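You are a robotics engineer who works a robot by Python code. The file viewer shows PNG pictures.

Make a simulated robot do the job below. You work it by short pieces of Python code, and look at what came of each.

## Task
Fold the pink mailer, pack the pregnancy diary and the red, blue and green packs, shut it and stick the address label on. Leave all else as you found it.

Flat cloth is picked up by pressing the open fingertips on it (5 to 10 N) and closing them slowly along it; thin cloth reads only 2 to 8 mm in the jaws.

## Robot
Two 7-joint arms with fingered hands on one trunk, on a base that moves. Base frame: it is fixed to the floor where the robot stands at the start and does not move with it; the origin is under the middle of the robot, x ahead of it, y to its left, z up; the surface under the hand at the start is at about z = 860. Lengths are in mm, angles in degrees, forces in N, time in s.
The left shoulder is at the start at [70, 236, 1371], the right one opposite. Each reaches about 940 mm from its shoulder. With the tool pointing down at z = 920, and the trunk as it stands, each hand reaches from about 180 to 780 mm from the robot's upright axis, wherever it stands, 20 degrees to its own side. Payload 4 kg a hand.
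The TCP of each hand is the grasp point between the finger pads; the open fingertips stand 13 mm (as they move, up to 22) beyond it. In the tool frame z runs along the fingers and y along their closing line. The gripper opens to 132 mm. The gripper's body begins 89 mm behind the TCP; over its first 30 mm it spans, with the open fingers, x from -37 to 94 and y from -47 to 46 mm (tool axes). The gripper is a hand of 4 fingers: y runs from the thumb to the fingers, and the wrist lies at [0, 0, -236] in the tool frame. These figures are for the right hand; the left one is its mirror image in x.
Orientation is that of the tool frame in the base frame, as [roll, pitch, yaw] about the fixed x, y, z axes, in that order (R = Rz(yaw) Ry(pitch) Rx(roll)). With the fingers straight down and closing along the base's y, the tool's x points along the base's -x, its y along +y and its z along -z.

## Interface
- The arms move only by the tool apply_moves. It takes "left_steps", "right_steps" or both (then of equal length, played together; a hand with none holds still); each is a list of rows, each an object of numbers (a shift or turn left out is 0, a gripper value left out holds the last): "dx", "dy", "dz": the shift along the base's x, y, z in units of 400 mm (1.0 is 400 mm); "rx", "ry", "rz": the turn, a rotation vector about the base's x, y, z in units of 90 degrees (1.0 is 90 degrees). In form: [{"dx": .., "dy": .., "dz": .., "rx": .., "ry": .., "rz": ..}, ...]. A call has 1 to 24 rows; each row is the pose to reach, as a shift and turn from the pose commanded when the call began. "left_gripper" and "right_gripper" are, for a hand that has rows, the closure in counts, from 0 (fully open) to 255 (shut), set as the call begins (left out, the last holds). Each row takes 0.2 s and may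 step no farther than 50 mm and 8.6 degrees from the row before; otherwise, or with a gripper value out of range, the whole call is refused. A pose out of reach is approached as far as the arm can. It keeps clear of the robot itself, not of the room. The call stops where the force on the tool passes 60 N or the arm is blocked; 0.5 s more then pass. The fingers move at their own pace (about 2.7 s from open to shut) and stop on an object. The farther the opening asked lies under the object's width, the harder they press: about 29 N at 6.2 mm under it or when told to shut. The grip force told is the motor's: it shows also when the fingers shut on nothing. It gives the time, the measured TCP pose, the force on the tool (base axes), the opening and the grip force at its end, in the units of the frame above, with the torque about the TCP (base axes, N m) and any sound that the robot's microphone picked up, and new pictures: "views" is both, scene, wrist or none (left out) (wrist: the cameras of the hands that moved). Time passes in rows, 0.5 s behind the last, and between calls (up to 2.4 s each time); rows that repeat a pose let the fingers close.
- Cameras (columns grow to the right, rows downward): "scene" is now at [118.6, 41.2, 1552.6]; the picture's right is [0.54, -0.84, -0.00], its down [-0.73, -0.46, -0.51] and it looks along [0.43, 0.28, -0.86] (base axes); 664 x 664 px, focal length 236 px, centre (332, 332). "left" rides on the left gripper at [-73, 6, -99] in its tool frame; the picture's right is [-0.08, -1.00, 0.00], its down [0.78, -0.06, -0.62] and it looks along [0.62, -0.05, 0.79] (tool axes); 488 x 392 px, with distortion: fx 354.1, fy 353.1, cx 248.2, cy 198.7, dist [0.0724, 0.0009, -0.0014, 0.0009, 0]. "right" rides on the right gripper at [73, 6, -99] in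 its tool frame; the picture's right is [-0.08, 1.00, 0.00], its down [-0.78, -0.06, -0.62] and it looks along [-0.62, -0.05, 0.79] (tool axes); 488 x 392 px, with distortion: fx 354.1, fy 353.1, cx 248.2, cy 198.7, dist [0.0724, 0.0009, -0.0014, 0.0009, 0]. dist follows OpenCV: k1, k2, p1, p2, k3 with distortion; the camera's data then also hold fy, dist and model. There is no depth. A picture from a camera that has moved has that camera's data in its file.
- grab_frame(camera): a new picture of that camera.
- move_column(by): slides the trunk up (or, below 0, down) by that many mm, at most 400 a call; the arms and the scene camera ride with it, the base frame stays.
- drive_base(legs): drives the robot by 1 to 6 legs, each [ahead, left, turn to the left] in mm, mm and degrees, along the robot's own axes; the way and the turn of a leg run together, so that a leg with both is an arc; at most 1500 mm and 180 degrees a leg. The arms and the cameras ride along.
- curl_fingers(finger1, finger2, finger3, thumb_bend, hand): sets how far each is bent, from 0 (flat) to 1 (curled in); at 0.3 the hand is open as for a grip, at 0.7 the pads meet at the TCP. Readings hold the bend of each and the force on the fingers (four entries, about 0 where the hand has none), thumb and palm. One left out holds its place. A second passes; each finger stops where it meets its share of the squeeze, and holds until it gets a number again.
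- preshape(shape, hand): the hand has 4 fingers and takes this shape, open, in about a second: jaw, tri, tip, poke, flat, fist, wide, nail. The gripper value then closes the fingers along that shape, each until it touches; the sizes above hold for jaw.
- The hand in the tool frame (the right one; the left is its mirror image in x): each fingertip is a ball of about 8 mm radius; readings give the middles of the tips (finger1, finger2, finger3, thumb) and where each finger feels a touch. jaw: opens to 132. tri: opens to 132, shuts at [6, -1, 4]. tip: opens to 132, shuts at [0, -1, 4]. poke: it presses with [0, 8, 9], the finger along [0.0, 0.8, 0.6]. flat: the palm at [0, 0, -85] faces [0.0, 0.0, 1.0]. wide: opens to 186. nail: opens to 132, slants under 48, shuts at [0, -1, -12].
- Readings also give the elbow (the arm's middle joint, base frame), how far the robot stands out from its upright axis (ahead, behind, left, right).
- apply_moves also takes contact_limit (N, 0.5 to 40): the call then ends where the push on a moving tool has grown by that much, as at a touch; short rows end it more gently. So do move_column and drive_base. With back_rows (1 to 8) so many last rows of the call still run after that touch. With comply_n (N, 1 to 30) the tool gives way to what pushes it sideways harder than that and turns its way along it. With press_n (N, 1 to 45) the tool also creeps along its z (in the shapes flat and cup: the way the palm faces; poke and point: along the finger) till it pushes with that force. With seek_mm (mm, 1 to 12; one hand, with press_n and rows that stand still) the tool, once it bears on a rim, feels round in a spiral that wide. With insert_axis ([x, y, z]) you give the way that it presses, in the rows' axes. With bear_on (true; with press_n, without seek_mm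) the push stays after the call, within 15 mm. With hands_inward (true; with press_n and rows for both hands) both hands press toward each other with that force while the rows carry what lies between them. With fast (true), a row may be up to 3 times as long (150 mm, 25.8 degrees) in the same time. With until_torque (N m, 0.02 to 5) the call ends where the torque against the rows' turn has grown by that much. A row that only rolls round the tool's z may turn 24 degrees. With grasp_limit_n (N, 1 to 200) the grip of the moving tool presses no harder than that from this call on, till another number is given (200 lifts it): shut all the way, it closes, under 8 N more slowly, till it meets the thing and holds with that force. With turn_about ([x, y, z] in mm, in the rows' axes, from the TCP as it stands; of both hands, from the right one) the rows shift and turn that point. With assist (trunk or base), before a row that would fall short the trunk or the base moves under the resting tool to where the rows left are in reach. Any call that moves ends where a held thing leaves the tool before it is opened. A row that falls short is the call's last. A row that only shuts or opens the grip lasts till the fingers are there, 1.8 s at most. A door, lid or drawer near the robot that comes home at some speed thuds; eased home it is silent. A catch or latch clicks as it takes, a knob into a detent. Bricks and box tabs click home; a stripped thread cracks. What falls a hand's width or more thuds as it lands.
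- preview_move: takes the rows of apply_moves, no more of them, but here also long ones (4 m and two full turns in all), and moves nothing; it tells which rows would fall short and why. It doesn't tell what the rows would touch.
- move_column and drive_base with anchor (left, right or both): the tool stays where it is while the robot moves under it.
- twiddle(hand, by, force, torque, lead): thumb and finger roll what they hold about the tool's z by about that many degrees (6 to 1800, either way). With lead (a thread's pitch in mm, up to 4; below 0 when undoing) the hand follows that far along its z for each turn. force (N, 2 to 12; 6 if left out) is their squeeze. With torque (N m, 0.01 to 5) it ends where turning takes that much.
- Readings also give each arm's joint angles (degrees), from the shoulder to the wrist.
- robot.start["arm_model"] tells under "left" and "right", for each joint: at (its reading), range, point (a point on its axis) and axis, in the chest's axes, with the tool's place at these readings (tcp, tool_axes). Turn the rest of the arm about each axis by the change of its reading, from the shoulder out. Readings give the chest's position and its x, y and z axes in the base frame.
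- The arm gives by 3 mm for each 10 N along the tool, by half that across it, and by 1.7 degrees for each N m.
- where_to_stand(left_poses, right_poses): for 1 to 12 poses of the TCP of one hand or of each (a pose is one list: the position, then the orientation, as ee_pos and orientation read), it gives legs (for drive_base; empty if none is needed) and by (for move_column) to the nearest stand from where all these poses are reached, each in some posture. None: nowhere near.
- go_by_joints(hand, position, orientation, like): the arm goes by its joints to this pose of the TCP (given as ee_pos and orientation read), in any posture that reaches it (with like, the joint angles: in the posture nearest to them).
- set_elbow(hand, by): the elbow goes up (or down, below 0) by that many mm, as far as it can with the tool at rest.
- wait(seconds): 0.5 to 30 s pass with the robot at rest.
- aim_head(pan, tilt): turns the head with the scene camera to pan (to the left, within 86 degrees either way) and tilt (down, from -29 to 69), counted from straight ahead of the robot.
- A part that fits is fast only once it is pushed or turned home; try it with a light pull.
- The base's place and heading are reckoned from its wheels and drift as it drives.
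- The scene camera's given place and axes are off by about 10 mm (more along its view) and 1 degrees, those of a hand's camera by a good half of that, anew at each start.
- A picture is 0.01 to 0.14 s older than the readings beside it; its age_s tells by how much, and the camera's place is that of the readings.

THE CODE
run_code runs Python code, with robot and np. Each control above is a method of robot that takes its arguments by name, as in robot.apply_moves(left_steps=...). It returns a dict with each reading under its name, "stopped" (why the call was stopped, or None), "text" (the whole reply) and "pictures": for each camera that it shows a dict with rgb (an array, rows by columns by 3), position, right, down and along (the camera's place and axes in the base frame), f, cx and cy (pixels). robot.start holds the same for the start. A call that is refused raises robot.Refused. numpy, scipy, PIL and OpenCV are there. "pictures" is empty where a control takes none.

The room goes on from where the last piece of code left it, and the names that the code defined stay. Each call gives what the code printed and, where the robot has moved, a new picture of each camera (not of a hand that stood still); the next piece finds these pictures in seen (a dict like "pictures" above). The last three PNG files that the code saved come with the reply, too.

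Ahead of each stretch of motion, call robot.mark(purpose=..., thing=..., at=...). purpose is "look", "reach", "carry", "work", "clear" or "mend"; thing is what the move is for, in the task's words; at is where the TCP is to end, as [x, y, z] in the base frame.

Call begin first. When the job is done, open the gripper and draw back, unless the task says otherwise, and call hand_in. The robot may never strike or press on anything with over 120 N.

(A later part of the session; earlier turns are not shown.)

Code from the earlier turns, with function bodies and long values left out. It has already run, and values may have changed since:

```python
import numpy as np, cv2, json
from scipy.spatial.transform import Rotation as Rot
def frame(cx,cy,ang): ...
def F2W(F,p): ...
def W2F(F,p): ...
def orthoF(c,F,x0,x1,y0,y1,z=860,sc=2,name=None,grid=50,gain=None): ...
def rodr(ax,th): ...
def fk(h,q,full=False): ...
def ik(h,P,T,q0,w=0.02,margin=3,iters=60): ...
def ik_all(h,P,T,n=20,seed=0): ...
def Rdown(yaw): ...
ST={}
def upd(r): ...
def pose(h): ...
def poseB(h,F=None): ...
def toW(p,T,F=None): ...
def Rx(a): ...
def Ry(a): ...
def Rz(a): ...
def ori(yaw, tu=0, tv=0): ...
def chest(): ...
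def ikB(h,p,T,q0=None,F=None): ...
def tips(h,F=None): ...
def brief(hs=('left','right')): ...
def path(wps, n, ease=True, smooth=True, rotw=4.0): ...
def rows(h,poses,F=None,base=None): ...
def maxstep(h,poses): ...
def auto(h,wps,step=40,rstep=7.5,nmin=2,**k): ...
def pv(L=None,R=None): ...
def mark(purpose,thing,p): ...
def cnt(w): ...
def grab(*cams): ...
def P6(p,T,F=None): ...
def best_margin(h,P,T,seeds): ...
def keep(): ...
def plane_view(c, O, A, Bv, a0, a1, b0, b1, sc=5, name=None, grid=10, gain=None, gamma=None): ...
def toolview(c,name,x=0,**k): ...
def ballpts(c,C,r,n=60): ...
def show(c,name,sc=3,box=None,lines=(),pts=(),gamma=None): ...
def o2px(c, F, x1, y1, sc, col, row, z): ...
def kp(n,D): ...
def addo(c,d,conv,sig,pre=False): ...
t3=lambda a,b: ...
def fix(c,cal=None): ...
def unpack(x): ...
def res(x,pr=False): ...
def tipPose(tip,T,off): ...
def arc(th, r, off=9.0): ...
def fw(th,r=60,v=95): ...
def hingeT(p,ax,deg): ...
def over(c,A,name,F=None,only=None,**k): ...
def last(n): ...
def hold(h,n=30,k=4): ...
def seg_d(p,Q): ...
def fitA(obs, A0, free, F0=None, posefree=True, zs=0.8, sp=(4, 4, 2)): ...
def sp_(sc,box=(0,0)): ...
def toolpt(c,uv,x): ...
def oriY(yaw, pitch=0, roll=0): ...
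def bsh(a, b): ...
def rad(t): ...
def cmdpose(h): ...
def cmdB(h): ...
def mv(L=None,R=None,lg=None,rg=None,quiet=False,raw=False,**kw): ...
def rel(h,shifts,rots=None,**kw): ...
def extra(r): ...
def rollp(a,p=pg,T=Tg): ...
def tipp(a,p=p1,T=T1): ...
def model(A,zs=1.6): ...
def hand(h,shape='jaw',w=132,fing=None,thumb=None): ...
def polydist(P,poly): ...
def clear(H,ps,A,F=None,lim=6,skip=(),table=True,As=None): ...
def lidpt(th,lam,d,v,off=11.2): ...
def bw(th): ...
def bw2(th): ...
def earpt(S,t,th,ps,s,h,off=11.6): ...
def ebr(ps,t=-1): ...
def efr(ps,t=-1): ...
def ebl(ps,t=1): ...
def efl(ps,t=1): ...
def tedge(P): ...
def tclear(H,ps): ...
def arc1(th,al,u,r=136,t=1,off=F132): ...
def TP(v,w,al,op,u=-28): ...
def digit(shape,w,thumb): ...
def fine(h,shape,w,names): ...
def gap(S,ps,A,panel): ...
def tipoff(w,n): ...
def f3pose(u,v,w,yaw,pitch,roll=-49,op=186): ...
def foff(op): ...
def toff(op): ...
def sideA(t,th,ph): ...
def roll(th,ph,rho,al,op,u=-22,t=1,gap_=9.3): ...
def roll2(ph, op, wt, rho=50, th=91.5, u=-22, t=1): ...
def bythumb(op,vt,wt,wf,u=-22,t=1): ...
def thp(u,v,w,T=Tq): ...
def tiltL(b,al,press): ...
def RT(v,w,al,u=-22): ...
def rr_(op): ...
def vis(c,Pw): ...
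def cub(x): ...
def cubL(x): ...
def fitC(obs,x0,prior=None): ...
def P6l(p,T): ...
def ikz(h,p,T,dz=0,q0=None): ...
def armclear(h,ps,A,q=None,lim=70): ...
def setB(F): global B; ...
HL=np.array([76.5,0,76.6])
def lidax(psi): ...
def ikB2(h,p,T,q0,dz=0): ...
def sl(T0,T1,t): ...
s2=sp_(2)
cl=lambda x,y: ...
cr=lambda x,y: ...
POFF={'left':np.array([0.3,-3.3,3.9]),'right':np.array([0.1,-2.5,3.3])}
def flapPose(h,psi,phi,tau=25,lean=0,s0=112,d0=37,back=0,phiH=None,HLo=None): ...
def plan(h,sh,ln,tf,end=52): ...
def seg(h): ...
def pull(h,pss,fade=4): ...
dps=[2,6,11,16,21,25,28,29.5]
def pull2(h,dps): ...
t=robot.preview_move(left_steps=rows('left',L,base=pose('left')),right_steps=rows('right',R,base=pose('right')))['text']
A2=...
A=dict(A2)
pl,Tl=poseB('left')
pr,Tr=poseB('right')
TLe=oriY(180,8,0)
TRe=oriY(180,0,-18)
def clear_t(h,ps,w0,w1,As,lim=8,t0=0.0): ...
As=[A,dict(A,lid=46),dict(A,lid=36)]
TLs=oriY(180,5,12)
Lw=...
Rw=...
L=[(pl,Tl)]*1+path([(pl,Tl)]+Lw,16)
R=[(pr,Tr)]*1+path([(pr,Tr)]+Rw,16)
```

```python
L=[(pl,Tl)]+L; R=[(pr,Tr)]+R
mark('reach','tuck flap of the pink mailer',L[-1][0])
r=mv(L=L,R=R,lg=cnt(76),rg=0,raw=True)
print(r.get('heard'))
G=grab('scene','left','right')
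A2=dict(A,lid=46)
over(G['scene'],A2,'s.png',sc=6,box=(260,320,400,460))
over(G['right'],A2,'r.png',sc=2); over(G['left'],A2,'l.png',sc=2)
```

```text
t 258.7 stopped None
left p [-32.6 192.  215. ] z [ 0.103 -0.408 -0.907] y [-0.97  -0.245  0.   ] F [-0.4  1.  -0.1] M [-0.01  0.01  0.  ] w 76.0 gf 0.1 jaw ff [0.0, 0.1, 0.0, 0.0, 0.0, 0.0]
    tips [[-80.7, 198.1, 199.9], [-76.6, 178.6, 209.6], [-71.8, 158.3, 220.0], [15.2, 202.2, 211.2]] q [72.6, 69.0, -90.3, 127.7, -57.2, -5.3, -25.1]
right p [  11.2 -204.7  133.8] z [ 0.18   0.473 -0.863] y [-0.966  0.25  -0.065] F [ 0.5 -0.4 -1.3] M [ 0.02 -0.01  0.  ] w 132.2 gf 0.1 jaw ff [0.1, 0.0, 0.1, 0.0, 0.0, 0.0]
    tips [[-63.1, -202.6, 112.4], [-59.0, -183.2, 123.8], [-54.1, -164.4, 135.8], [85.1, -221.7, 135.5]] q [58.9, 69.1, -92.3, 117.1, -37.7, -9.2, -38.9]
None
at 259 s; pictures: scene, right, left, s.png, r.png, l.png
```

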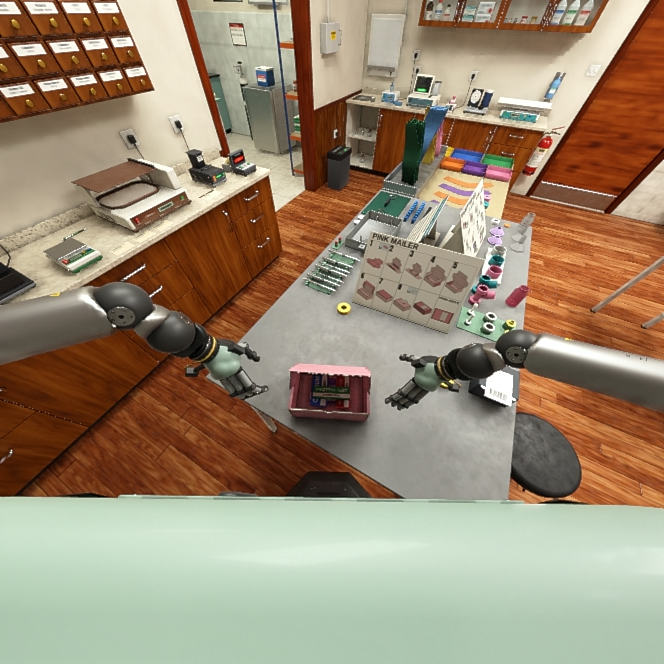

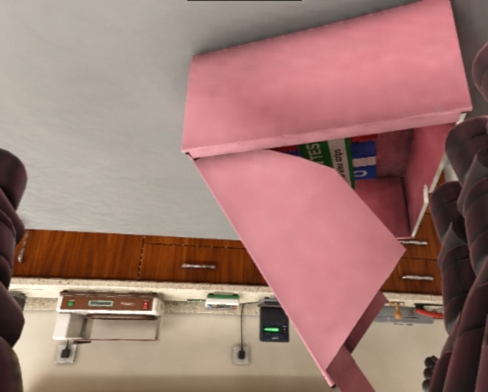

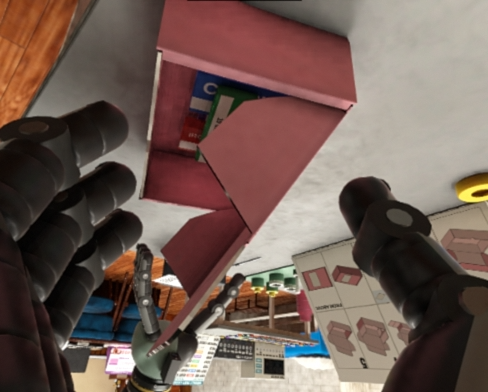

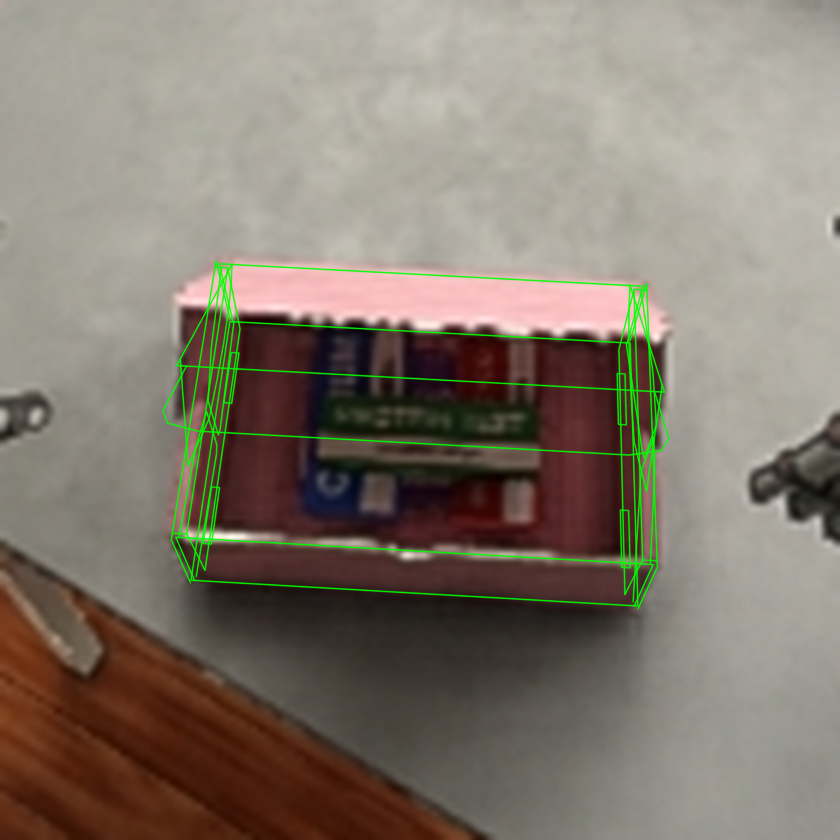

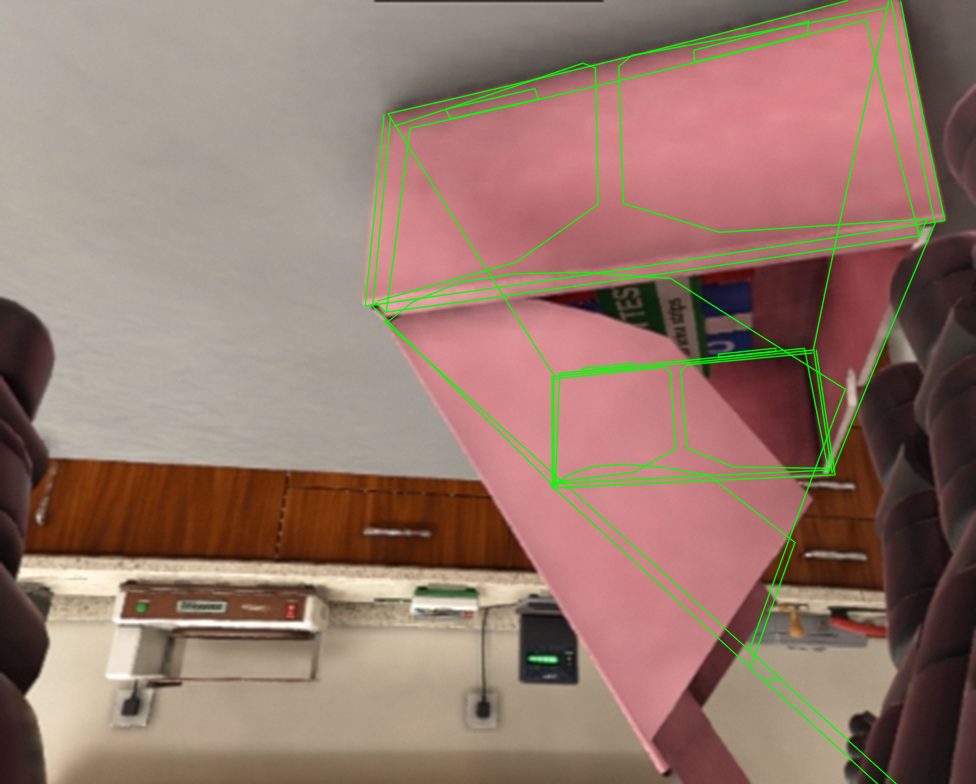

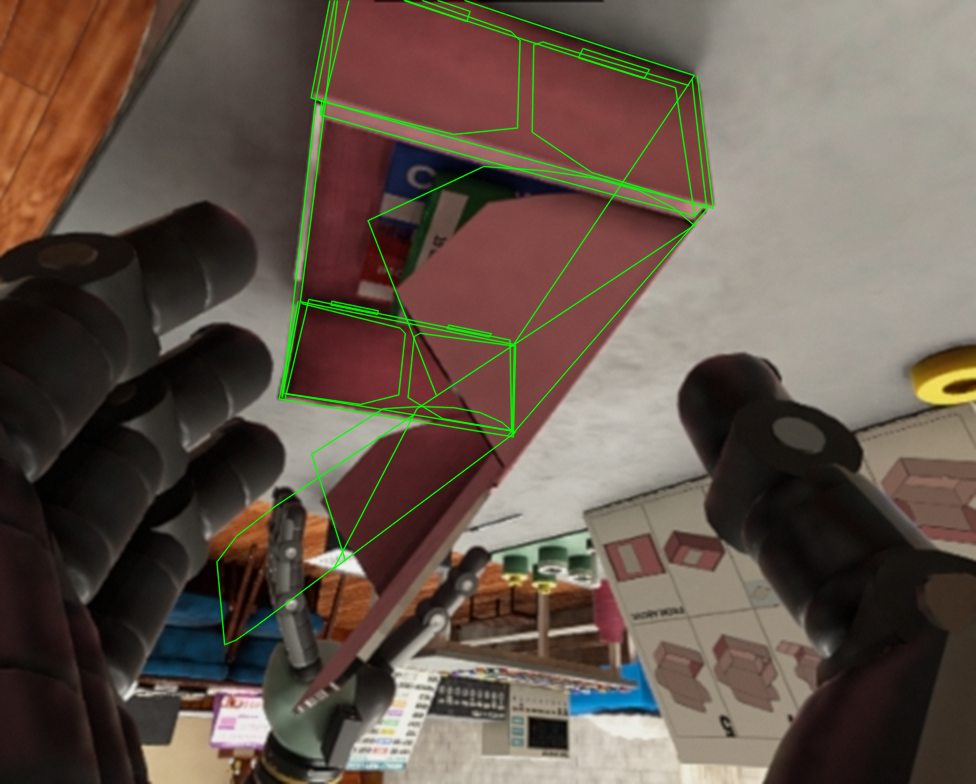

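```python
obs=[(G['right'],'R',0,s2(897,-2)),(G['right'],'R',1,s2(943,219)),(G['right'],'R',2,s2(365,303)),(G['right'],'R',3,s2(387,114)),
     (G['right'],'dR',5,s2(668,337)),(G['right'],'dR',6,s2(811,497)),(G['right'],'dR',7,s2(653,740)),
     (G['left'],'L',1,s2(313,98)),(G['left'],'L',2,s2(713,207)),(G['left'],'L',3,s2(697,76)),
     (G['left'],'dL',5,s2(487,201)),(G['left'],'dL',6,s2(398,293)),(G['left'],'dL',7,s2(503,467))]
obs=[o+(0.0,) for o in obs[1:]]
A1,F1=fitA(obs,dict(A,lid=32,tuck=0),['lid','dL','dR'],sp=(6,6,2))
a=over(G['right'],A1,'r.png',F=F1,sc=3.5,box=(160,0,488,392),only=('R','lid','tuck','dR','F','sR','iR'))
b=over(G['left'],A1,'l.png',F=F1,sc=3.5,box=(120,0,380,392),only=('L','lid','tuck','dL','F','sL','iL'))
show(G['left'],'a.png',sc=6,box=(130,200,290,380),gamma=0.7)
```

```text
pose [-0.1 -0.2 -0.1] {'lid': np.float64(33.7), 'dL': np.float64(89.4), 'dR': np.float64(90.1)} res [ 1.7 -1.1 -0.8 -0.1 -1.8 -1.4 -0.   0.3  0.5 -0.3 -1.2 -0.1 -0.6 -1.5
  0.7 -0.4  0.7 -0.9  0.4  0.9 -1.5 -1.4  1.6 -1.4]
at 259 s; pictures: r.png, l.png, a.png
```

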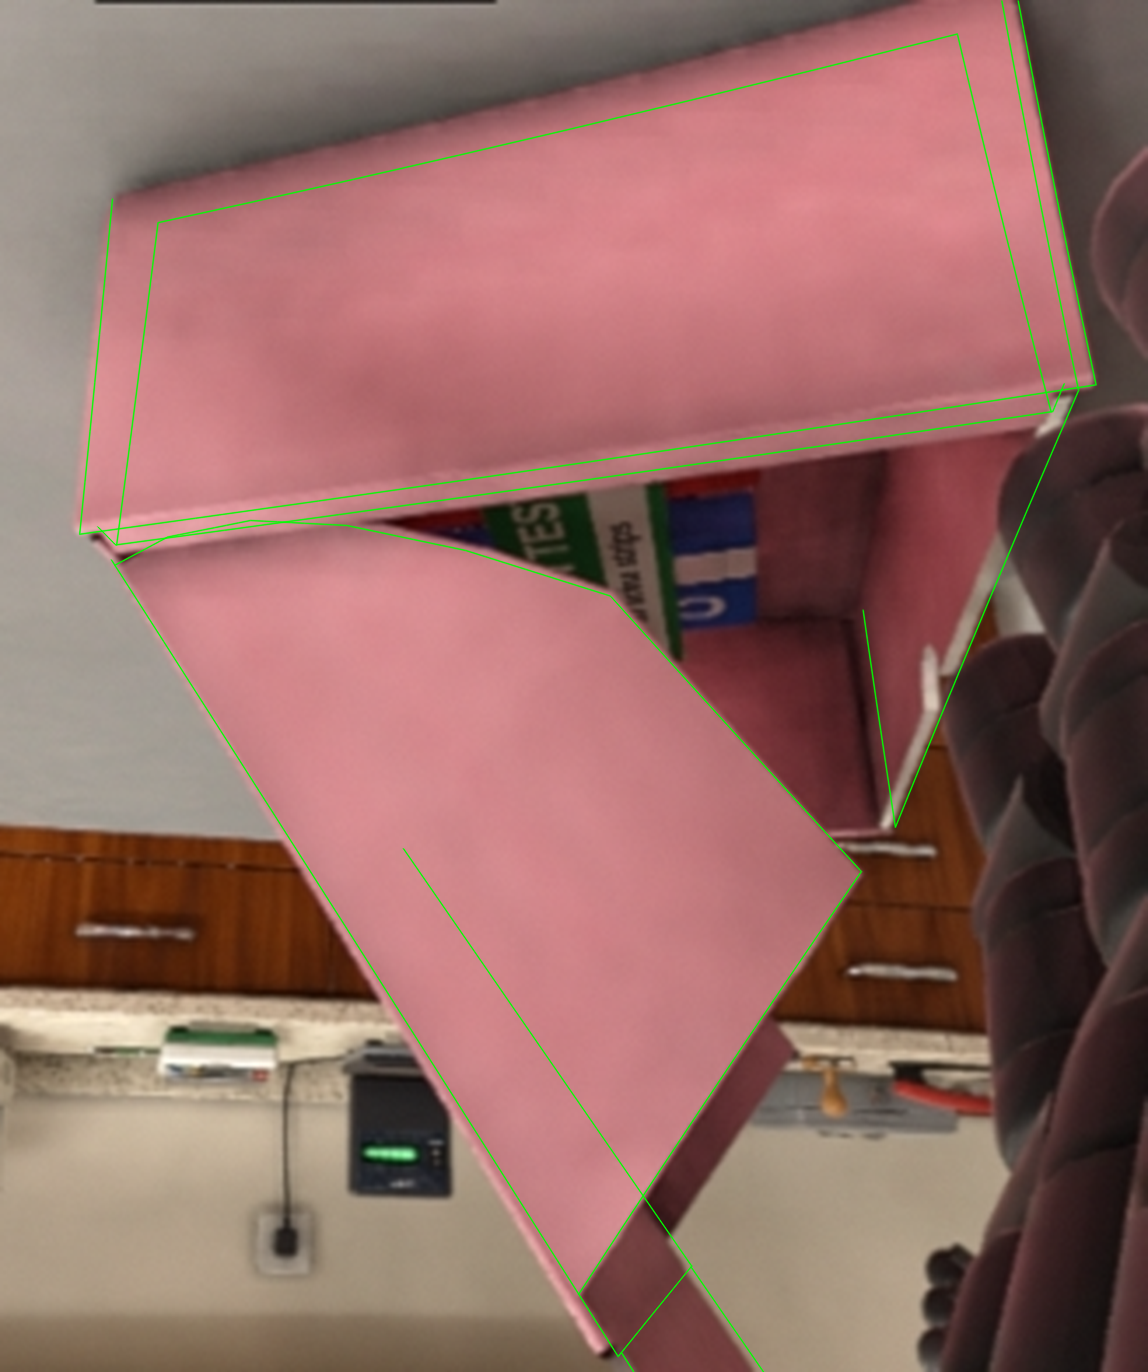

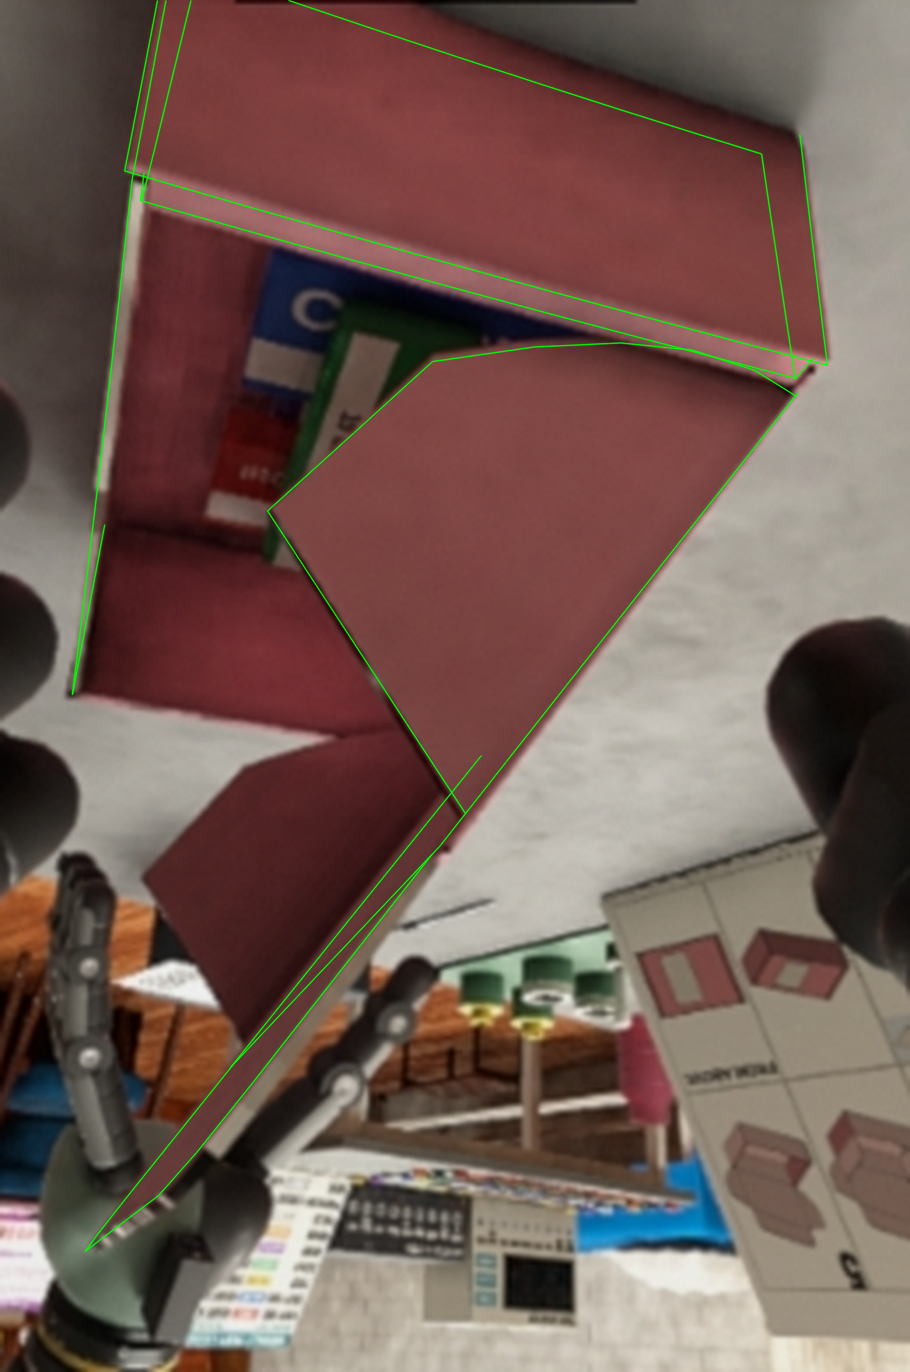

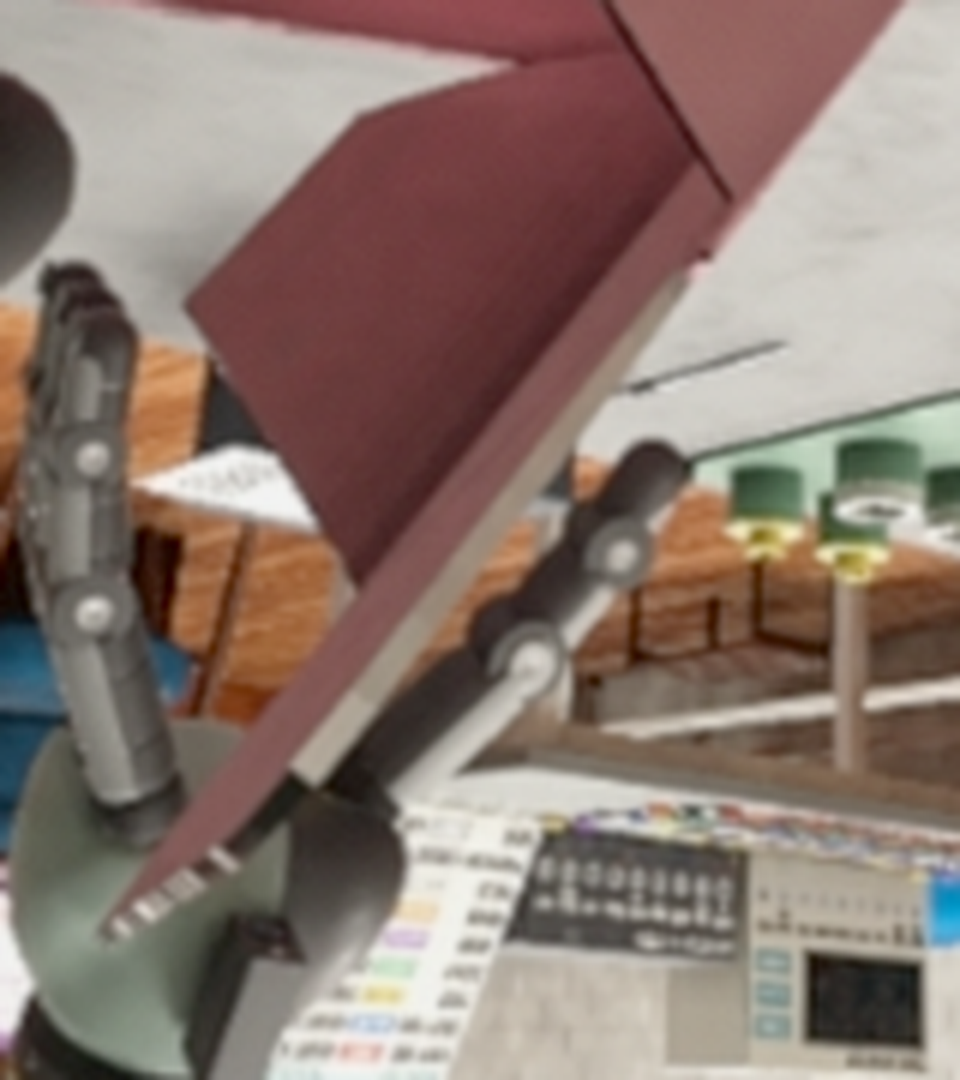

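```python
setB(F1); A=A1; A['tuck']=0
print(digit('jaw',132,False).round(1),digit('jaw',76,False).round(1),digit('jaw',76,True).round(1))
OPN=76
def tuckGeo(al,th):
    a=np.radians(al); e=np.radians(al-th)
    H=HL+149.5*np.array([-np.cos(a),0,np.sin(a)]); t=np.array([-np.cos(e),0,np.sin(e)]); o=np.array([np.sin(e),0,np.cos(e)])
    return H,t,o
def tuckPose(al,th,pitch,x0=47.5,v=0,off=9.8,op=None):
    H,t,o=tuckGeo(al,th); x=x0+8*np.radians(al-th+pitch)
    C=H+x*t+off*o+[0,v,0]
    return tipPose(C,oriY(180,-pitch,0),foff(op or OPN))
print(oriY(180,-20,0)[:,2].round(2))
S1=[(56,0,0),(45,1,0),(30,2,2),(15,3,5),(2,3,8)]
S2=[(0.3,15,13),(0.5,30,19),(1,45,25),(2,60,30),(4,73,33),(8,80,33),(14,86,32),(21,92,30),(28,98,28),(31,104,27),(31,109,26)]
S3=[(27,109,22),(23,108,17),(20,106,13)]
HLm=hand('left','jaw',OPN)
for al,th,pi in S1+S2+S3:
    p,T=tuckPose(al,th,pi); H,t,o=tuckGeo(al,th); tip=H+67*t+1.8*o; th_=p+T@toff(OPN); s,n=lidax(90-al)
    E=np.array([-76.7,0,75.4])
    print(al,th,pi,'tcp',p.round().tolist(),'ball',(p+T@foff(OPN)).round()[[0,2]],'x %.0f'%(47.5+8*np.radians(al-th+pi)),'tip',tip.round(1)[[0,2]],'wallgap %.1f'%(-(E-H)@o),'thumb s %.0f gap %.0f'%((th_-HL)@s,-(th_-HL)@n-11.8))
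ps=[tuckPose(*s) for s in S1+S2+S3]; As=[dict(A,lid=90-s[0],tuck=s[1]) for s in S1+S2+S3]
clear(HLm,ps,A,lim=4,As=As)
pv(L=ps)
```

```text
[[ 30. -90.]
 [ 61. -46.]
 [ 72. -17.]
 [ 74.   5.]] [[ 30.  -90. ]
 [ 55.6 -45.2]
 [ 54.7 -15.2]
 [ 46.    4.8]] [[ 28.  -89. ]
 [ 53.7 -45.2]
 [ 52.1 -16. ]
 [ 46.7   4. ]]
[ 0.34 -0.   -0.94]
56 0 0 tcp [16.0, -0.0, 257.0] ball [-30. 252.] x 55 tip [-43.1 257.1] wallgap 127.7 thumb s 154 gap 75
45 1 0 tcp [-15.0, -0.0, 231.0] ball [-61. 227.] x 54 tip [-76.2 230.1] wallgap 109.9 thumb s 138 gap 63
30 2 2 tcp [-48.0, -0.0, 191.0] ball [-94. 184.] x 52 tip [-111.3  184.4] wallgap 78.2 thumb s 123 gap 46
15 3 5 tcp [-69.0, -0.0, 144.0] ball [-115.  135.] x 50 tip [-133.1  131. ] wallgap 40.9 thumb s 113 gap 28
2 3 8 tcp [-77.0, -0.0, 102.0] ball [-122.   91.] x 48 tip [-139.9   82.4] wallgap 6.4 thumb s 107 gap 12
0.3 15 13 tcp [-77.0, -0.0, 90.0] ball [-121.   75.] x 47 tip [-138.3   62.1] wallgap 1.0 thumb s 108 gap 8
0.5 30 19 tcp [-76.0, -0.0, 83.0] ball [-118.   64.] x 46 tip [-132.2   46.5] wallgap 0.4 thumb s 107 gap 5
1 45 25 tcp [-72.0, -0.0, 79.0] ball [-112.   55.] x 45 tip [-122.4   34. ] wallgap 0.2 thumb s 105 gap 5
2 60 30 tcp [-67.0, -0.0, 77.0] ball [-104.   50.] x 44 tip [-109.9   26. ] wallgap 0.2 thumb s 102 gap 5
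4 73 33 tcp [-61.0, -0.0, 80.0] ball [-97.  51.] x 42 tip [-98.3  25.1] wallgap 0.4 thumb s 98 gap 7
8 80 33 tcp [-58.0, -0.0, 89.0] ball [-94.  60.] x 42 tip [-94.   34.2] wallgap 1.9 thumb s 97 gap 10
14 86 32 tcp [-54.0, -0.0, 104.0] ball [-91.  76.] x 42 tip [-91.   49.6] wallgap 3.8 thumb s 98 gap 14
21 92 30 tcp [-48.0, -0.0, 121.0] ball [-86.  94.] x 42 tip [-86.6  67.4] wallgap 4.9 thumb s 100 gap 19
28 98 28 tcp [-41.0, -0.0, 137.0] ball [-79. 111.] x 42 tip [-80.1  84.4] wallgap 4.5 thumb s 102 gap 23
31 104 27 tcp [-34.0, -0.0, 142.0] ball [-73. 117.] x 41 tip [-73.   90.1] wallgap -1.1 thumb s 101 gap 25
31 109 26 tcp [-30.0, -0.0, 141.0] ball [-70. 116.] x 40 tip [-67.3  88.4] wallgap -8.2 thumb s 96 gap 25
27 109 22 tcp [-31.0, -0.0, 129.0] ball [-72. 107.] x 39 tip [-67.8  78.4] wallgap -10.2 thumb s 86 gap 18
23 108 17 tcp [-32.0, -0.0, 116.0] ball [-74.  98.] x 38 tip [-68.7  68.4] wallgap -10.3 thumb s 77 gap 9
20 106 13 tcp [-33.0, -0.0, 106.0] ball [-76.  91.] x 37 tip [-70.5  61. ] wallgap -9.0 thumb s 71 gap 1
0 [16.0, -0.0, 257.0] ['tuck:f1tip 0']
1 [-15.0, -0.0, 231.0] ['tuck:f1tip 0']
2 [-48.0, -0.0, 191.0] ['tuck:f1tip 0']
3 [-69.0, -0.0, 144.0] ['tuck:f1tip 0']
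4 [-77.0, -0.0, 102.0] ['tuck:f1tip 0']
5 [-77.0, -0.0, 90.0] ['tuck:f1tip 0']
6 [-76.0, -0.0, 83.0] ['tuck:f1tip 0']
7 [-72.0, -0.0, 79.0] ['tuck:f1tip 0']
8 [-67.0, -0.0, 77.0] ['tuck:f1tip 0']
9 [-61.0, -0.0, 80.0] ['tuck:f1tip 0']
10 [-58.0, -0.0, 89.0] ['tuck:f1tip 0']
11 [-54.0, -0.0, 104.0] ['tuck:f2tip 0']
12 [-48.0, -0.0, 121.0] ['tuck:f1tip 0']
13 [-41.0, -0.0, 137.0] ['tuck:f1tip 0']
14 [-34.0, -0.0, 142.0] ['tuck:f1tip 0']
15 [-30.0, -0.0, 141.0] ['tuck:f1tip 0']
16 [-31.0, -0.0, 129.0] ['tuck:f1tip 0']
17 [-32.0, -0.0, 116.0] ['tuck:f1tip 0']
18 [-33.0, -0.0, 106.0] ['lid:thtip 1', 'tuck:f1tip 0']
every row is in reach
left fingertips at the last pose, as now bent (base frame): [[210.0, 315.0, 951.0], [224.0, 296.0, 951.0], [238.0, 278.0, 952.0], [295.0, 353.0, 974.0]]
at 259 s; pictures: scene
```

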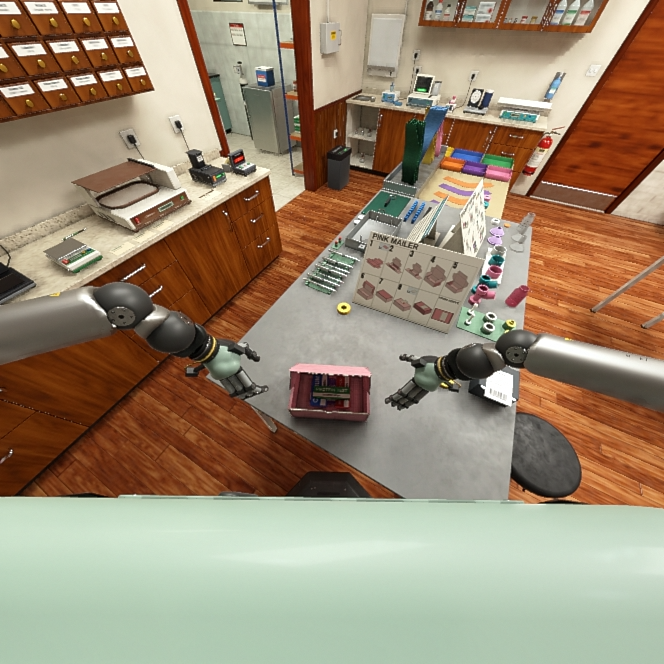

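```python
X0=49.5
pl,Tl=poseB('left'); pr,Tr=poseB('right')
pA=tuckPose(56,0,0,x0=X0-1,off=17)
La=path([(pl,Tl),(np.array([18,172,243.]),sl(Tl,pA[1],0.35)),(np.array([38,95,262.]),sl(Tl,pA[1],0.75)),(pA[0]+[8,12,2],pA[1]),pA]+[tuckPose(*s,x0=X0) for s in[(52,0,0),(45,1,0),(37,2,1),(30,2,2),(22,3,3.5),(15,3,5),(8,3,6.5),(2,3,8)]],22)
TRe=oriY(180,0,-16)
Rw=[(np.array([110,-200,118.]),sl(Tr,TRe,0.5)),(np.array([172,-150,95.]),sl(Tr,TRe,0.85)),(np.array([176,-50,68.]),TRe),(np.array([168,-6,61.]),TRe),(np.array([162.5,-2,60.]),TRe)]
Ra=path([(pr,Tr)]+Rw,18)
print(maxstep('left',La),maxstep('right',Ra))
clear(HLm,La[:12],A,lim=12)
clear(hand('right','jaw',132),Ra,A,lim=12)
SR,NR=hand('right','jaw',132); Rp=Ra+[Ra[-1]]*4
print([int((np.linalg.norm((a[0]+HLm[0][:,:3]@a[1].T)[:,None]-(b[0]+SR[:,:3]@b[1].T)[None],axis=2)-HLm[0][:,3][:,None]-SR[:,3][None]).min()) for a,b in zip(La,Rp)])
armclear('right',Ra,A); armclear('left',La[:12],A)
pv(L=La,R=Rp)
print([p.round().tolist() for p,T in La[12:]])
```

```text
(np.float64(28.31606432308851), np.float64(3.754855171551294)) (np.float64(27.920480559552757), np.float64(2.4409112401463333))
0 [-30.0, 192.0, 216.0] []
1 [-22.0, 191.0, 221.0] []
2 [-9.0, 188.0, 227.0] []
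3 [7.0, 181.0, 236.0] []
4 [20.0, 170.0, 244.0] []
5 [29.0, 150.0, 252.0] []
6 [35.0, 123.0, 259.0] []
7 [38.0, 96.0, 262.0] []
8 [37.0, 70.0, 263.0] []
9 [35.0, 44.0, 263.0] []
10 [31.0, 19.0, 263.0] []
11 [19.0, -0.0, 261.0] ['tuck:f3tip 4']
0 [15.0, -205.0, 134.0] []
1 [25.0, -204.0, 133.0] []
2 [41.0, -204.0, 131.0] []
3 [63.0, -203.0, 127.0] []
4 [86.0, -202.0, 123.0] []
5 [108.0, -200.0, 119.0] []
6 [130.0, -194.0, 113.0] []
7 [152.0, -179.0, 106.0] []
8 [169.0, -160.0, 99.0] []
9 [173.0, -142.0, 92.0] []
10 [174.0, -120.0, 85.0] []
11 [175.0, -96.0, 79.0] []
12 [176.0, -71.0, 72.0] []
13 [176.0, -47.0, 67.0] []
14 [174.0, -24.0, 64.0] []
15 [170.0, -10.0, 62.0] ['B:f1tip 10', 'lid:f3d 10']
16 [165.0, -4.0, 60.0] ['B:f3tip 5', 'lid:f3d 6']
17 [163.0, -2.0, 60.0] ['B:f2tip 2', 'lid:f3d 3']
[318, 320, 320, 319, 316, 304, 284, 255, 214, 174, 137, 116, 112, 111, 112, 115, 112, 110, 109, 107, 106, 106]
['tuck 190 (e0)', 'tuck 190 (e0)', 'tuck 191 (e0)', 'tuck 195 (e0)', 'lid 199 (e0)', 'lid 204 (e0)', 'lid 208 (e0)', 'lid 210 (e0)', 'lid 208 (e0)', 'lid 199 (e0)', 'lid 189 (e0)', 'lid 180 (e0)', 'lid 175 (e0)', 'lid 173 (e0)', 'lid 169 (e0)', 'lid 165 (e0)', 'lid 160 (e0)', 'lid 158 (e0)']
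['tuck 208 (e0)', 'tuck 208 (e0)', 'tuck 208 (e0)', 'tuck 209 (e0)', 'tuck 208 (e0)', 'tuck 206 (e0)', 'tuck 204 (e0)', 'tuck 202 (e0)', 'tuck 201 (e0)', 'tuck 202 (e0)', 'tuck 201 (e0)', 'tuck 194 (e0)']
every row is in reach
left fingertips at the last pose, as now bent (base frame): [[173.0, 285.0, 951.0], [187.0, 267.0, 951.0], [201.0, 249.0, 952.0], [259.0, 325.0, 966.0]]
right fingertips at the last pose, as now bent (base frame): [[367.0, 383.0, 908.0], [353.0, 400.0, 915.0], [340.0, 417.0, 922.0], [471.0, 493.0, 917.0]]
[[-2.0, -0.0, 246.0], [-21.0, -0.0, 228.0], [-38.0, -0.0, 209.0], [-52.0, -0.0, 188.0], [-64.0, -0.0, 166.0], [-72.0, -0.0, 143.0], [-76.0, -0.0, 125.0], [-78.0, -0.0, 112.0], [-78.0, -0.0, 104.0], [-79.0, -0.0, 102.0]]
at 259 s; pictures: scene
```

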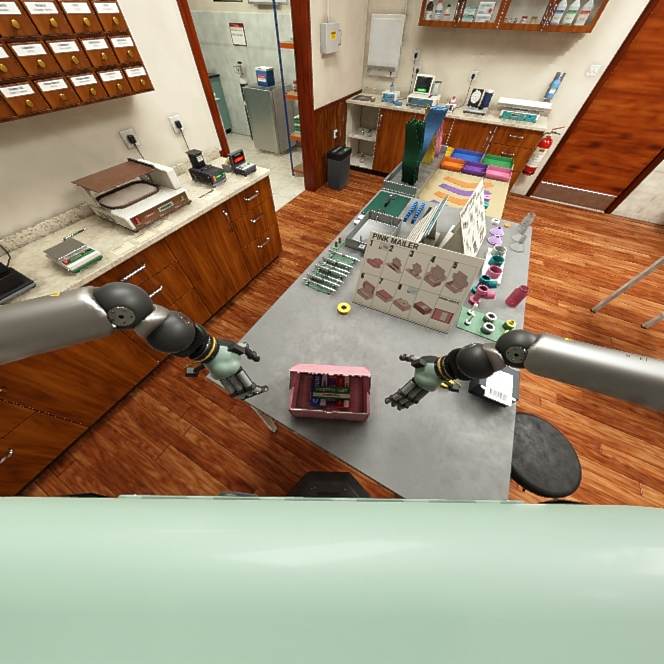

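```python
La=path([(pl,Tl),(np.array([18,172,243.]),sl(Tl,pA[1],0.35)),(np.array([42,90,264.]),sl(Tl,pA[1],0.8)),(pA[0]+[17,10,6],pA[1]),(pA[0]+[4,0,2],pA[1])]+[tuckPose(*s,x0=X0) for s in[(53,0,0),(45,1,0),(37,2,1),(30,2,2),(22,3,3.5),(15,3,5),(8,3,6.5),(2,3,8)]],24)
print([p.round().tolist() for p,T in La[10:16]])
mark('work','lid of the pink mailer',La[-1][0])
r=mv(L=La,R=Ra,raw=True); print(r.get('heard'))
print(La[-1][0].round(1),Ra[-1][0].round(1))
G=grab('scene','left','right')
A2=dict(A,lid=88,tuck=3)
over(G['scene'],A2,'s.png',sc=6,box=(260,320,400,460))
over(G['right'],A2,'r.png',sc=2); over(G['left'],A2,'l.png',sc=2)
```

```text
[[41.0, 37.0, 267.0], [39.0, 15.0, 267.0], [25.0, -0.0, 263.0], [4.0, -0.0, 251.0], [-14.0, -0.0, 235.0], [-31.0, -0.0, 218.0]]
   > left_touch: [-, -, [23.8, 48.3, 14.1], -]
t 264.3 stopped None
left p [-79.2   0.9 101. ] z [ 0.137  0.004 -0.991] y [-0.991 -0.002 -0.137] F [ 0.2 -0.5  1. ] M [-0.05  0.08  0.06] w 75.9 gf 0.3 jaw ff [0.0, 0.0, 1.4, 0.1, 0.0, 0.1]
    tips [[-123.8, 23.8, 89.8], [-123.5, 1.0, 90.0], [-124.2, -22.3, 89.4], [-30.2, 1.0, 103.6]] q [84.7, 2.6, -122.9, 112.2, -63.1, -24.8, 15.0]
right p [163.5  -0.5  58.8] z [ 0.     0.282 -0.959] y [-1.     0.001  0.   ] F [-0.9 -0.6  0.2] M [0.03 0.02 0.  ] w 132.2 gf 0.1 jaw ff [0.0, 0.0, 0.0, 0.0, 0.0, 0.1]
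    tips [[89.8, -20.5, 46.5], [89.6, 1.5, 52.9], [90.4, 23.1, 60.0], [239.2, 0.7, 55.2]] q [68.9, 11.3, -98.6, 56.8, -55.8, 0.6, -43.3]
None
[-78.7  -0.  101.9] [162.5  -2.   60. ]
at 264 s; pictures: scene, right, left, s.png, r.png, l.png
```

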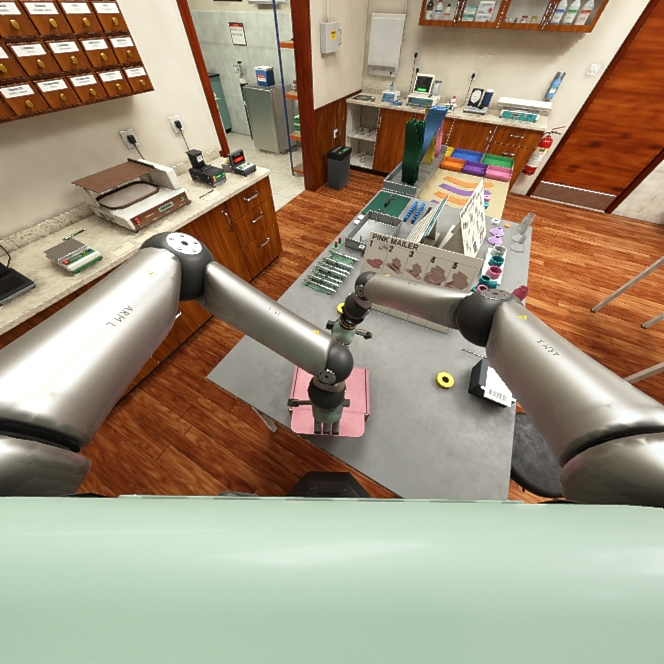

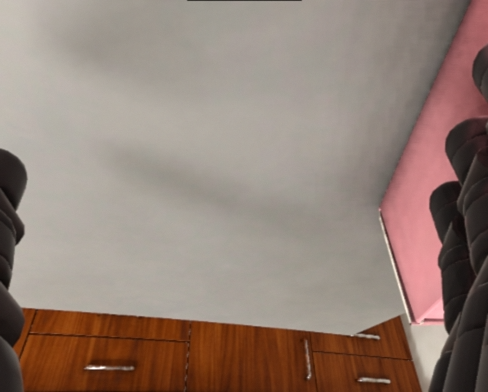

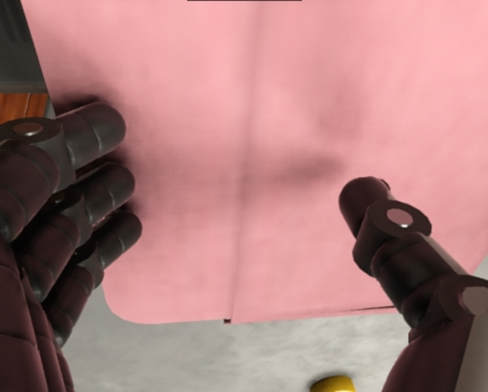

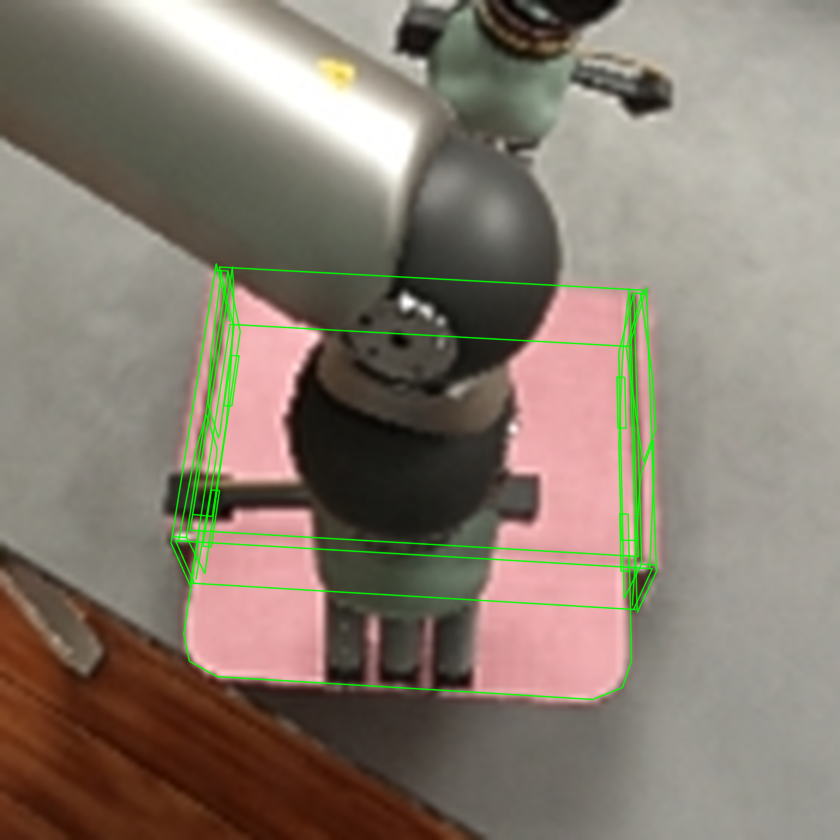

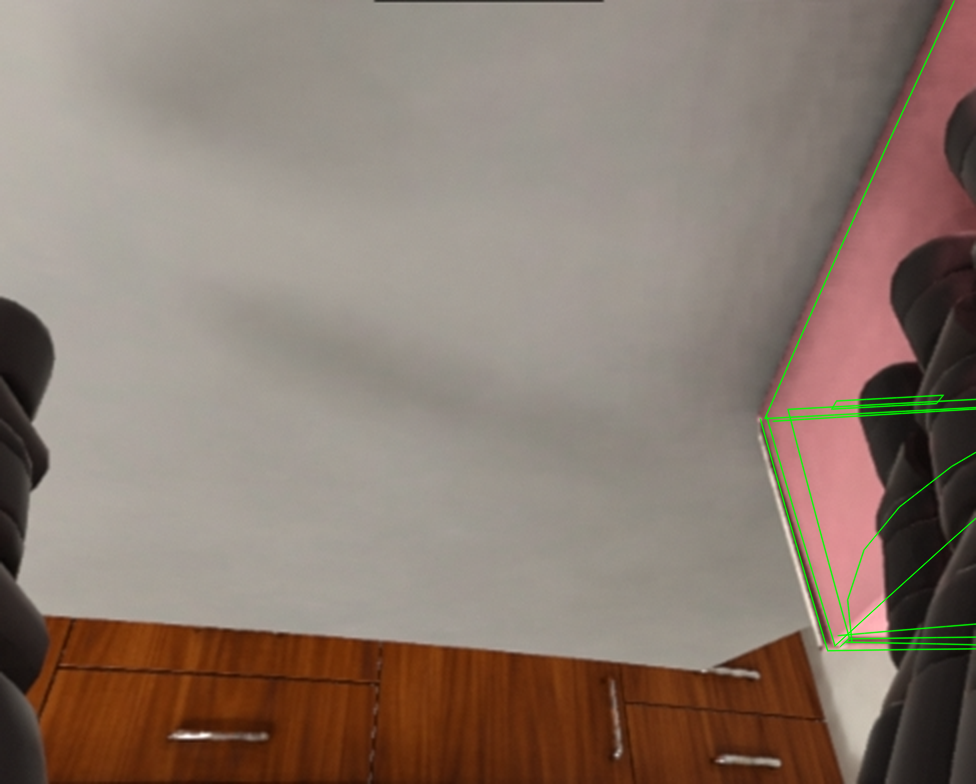

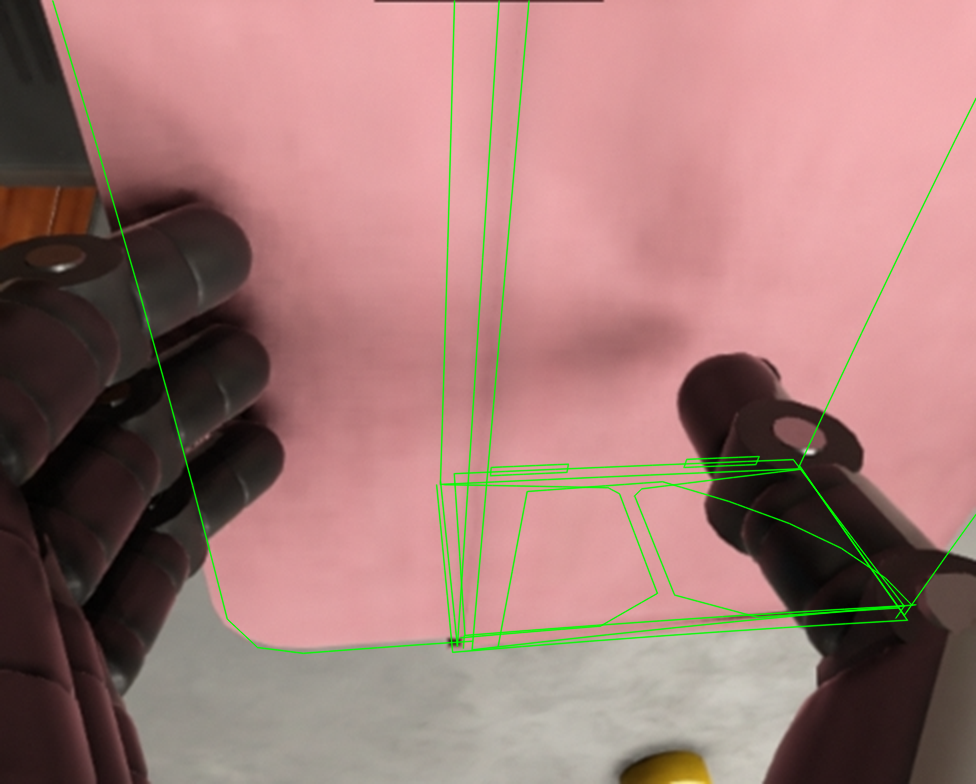

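```python
S2=[(0.5,9,10.5),(0.3,19,15),(0.5,31,20),(1,44,25),(1.8,56,29),(3,67,32),(5,75,33),(8,80,33),(12,84.5,32.5),(17,89,31),(22,93,30),(27,97,28.5),(30.5,101,27.5),(32,105,26.5),(32,108,26)]
L=[tuckPose(*s,x0=X0,off=9.0) for s in S2]
pr,Tr=poseB('right'); R=[(pr+[-2.8*min(1,(i+1)/2),0,0],Tr) for i in range(len(L))]
print(maxstep('left',L))
t=robot.preview_move(left_steps=rows('left',L,base=pose('left')),right_steps=rows('right',R,base=pose('right')))['text']; print(t[:100])
if t.startswith('every row'):
    mark('work','tuck flap of the pink mailer',L[-1][0])
    r=mv(L=L,R=R,raw=True,contact_limit=12); print(r.get('heard'))
    print(L[-1][0].round(1),R[-1][0].round(1))
    G=grab('scene','left','right')
    A2=dict(A,lid=58,tuck=108)
    over(G['scene'],A2,'s.png',sc=6,box=(260,320,400,460))
    over(G['right'],A2,'r.png',sc=2); over(G['left'],A2,'l.png',sc=2,only=('F','lid','tuck','R','dR'))
```

```text
(np.float64(12.733968026621723), np.float64(5.000000000000001))
every row is in reach
left fingertips at the last pose, as now bent (base frame): [[216.0, 318.0, 97
t 269.4 stopped None
left p [-30.7  -1.3 141.6] z [ 0.441 -0.005 -0.897] y [-0.897  0.01  -0.442] F [ 0.3 -0.1  0.1] M [-0.   -0.02  0.01] w 76.2 gf 0.1 jaw ff [0.0, 0.1, 0.0, 0.0, 0.0, 0.0]
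    tips [[-69.3, 22.1, 116.9], [-69.3, -0.7, 117.2], [-70.1, -24.0, 116.5], [15.0, -1.9, 159.4]] q [88.0, -2.4, -123.9, 116.7, -72.7, -40.3, 28.5]
right p [160.5  -2.3  59.9] z [ 0.001  0.282 -0.959] y [-1.     0.002  0.   ] F [ 0.5  0.3 -0.6] M [ 0.01 -0.01  0.01] w 132.1 gf 0.1 jaw ff [0.0, 0.1, 0.0, 0.1, 0.1, 0.1]
    tips [[86.7, -22.8, 47.9], [86.3, -1.8, 54.2], [87.5, 21.5, 61.1], [236.2, -1.2, 56.3]] q [68.8, 11.9, -98.4, 58.0, -55.8, 0.0, -42.8]
None
[-30.   -0.  141.2] [160.7  -0.5  58.8]
at 269 s; pictures: scene, left, s.png, r.png, l.png
```

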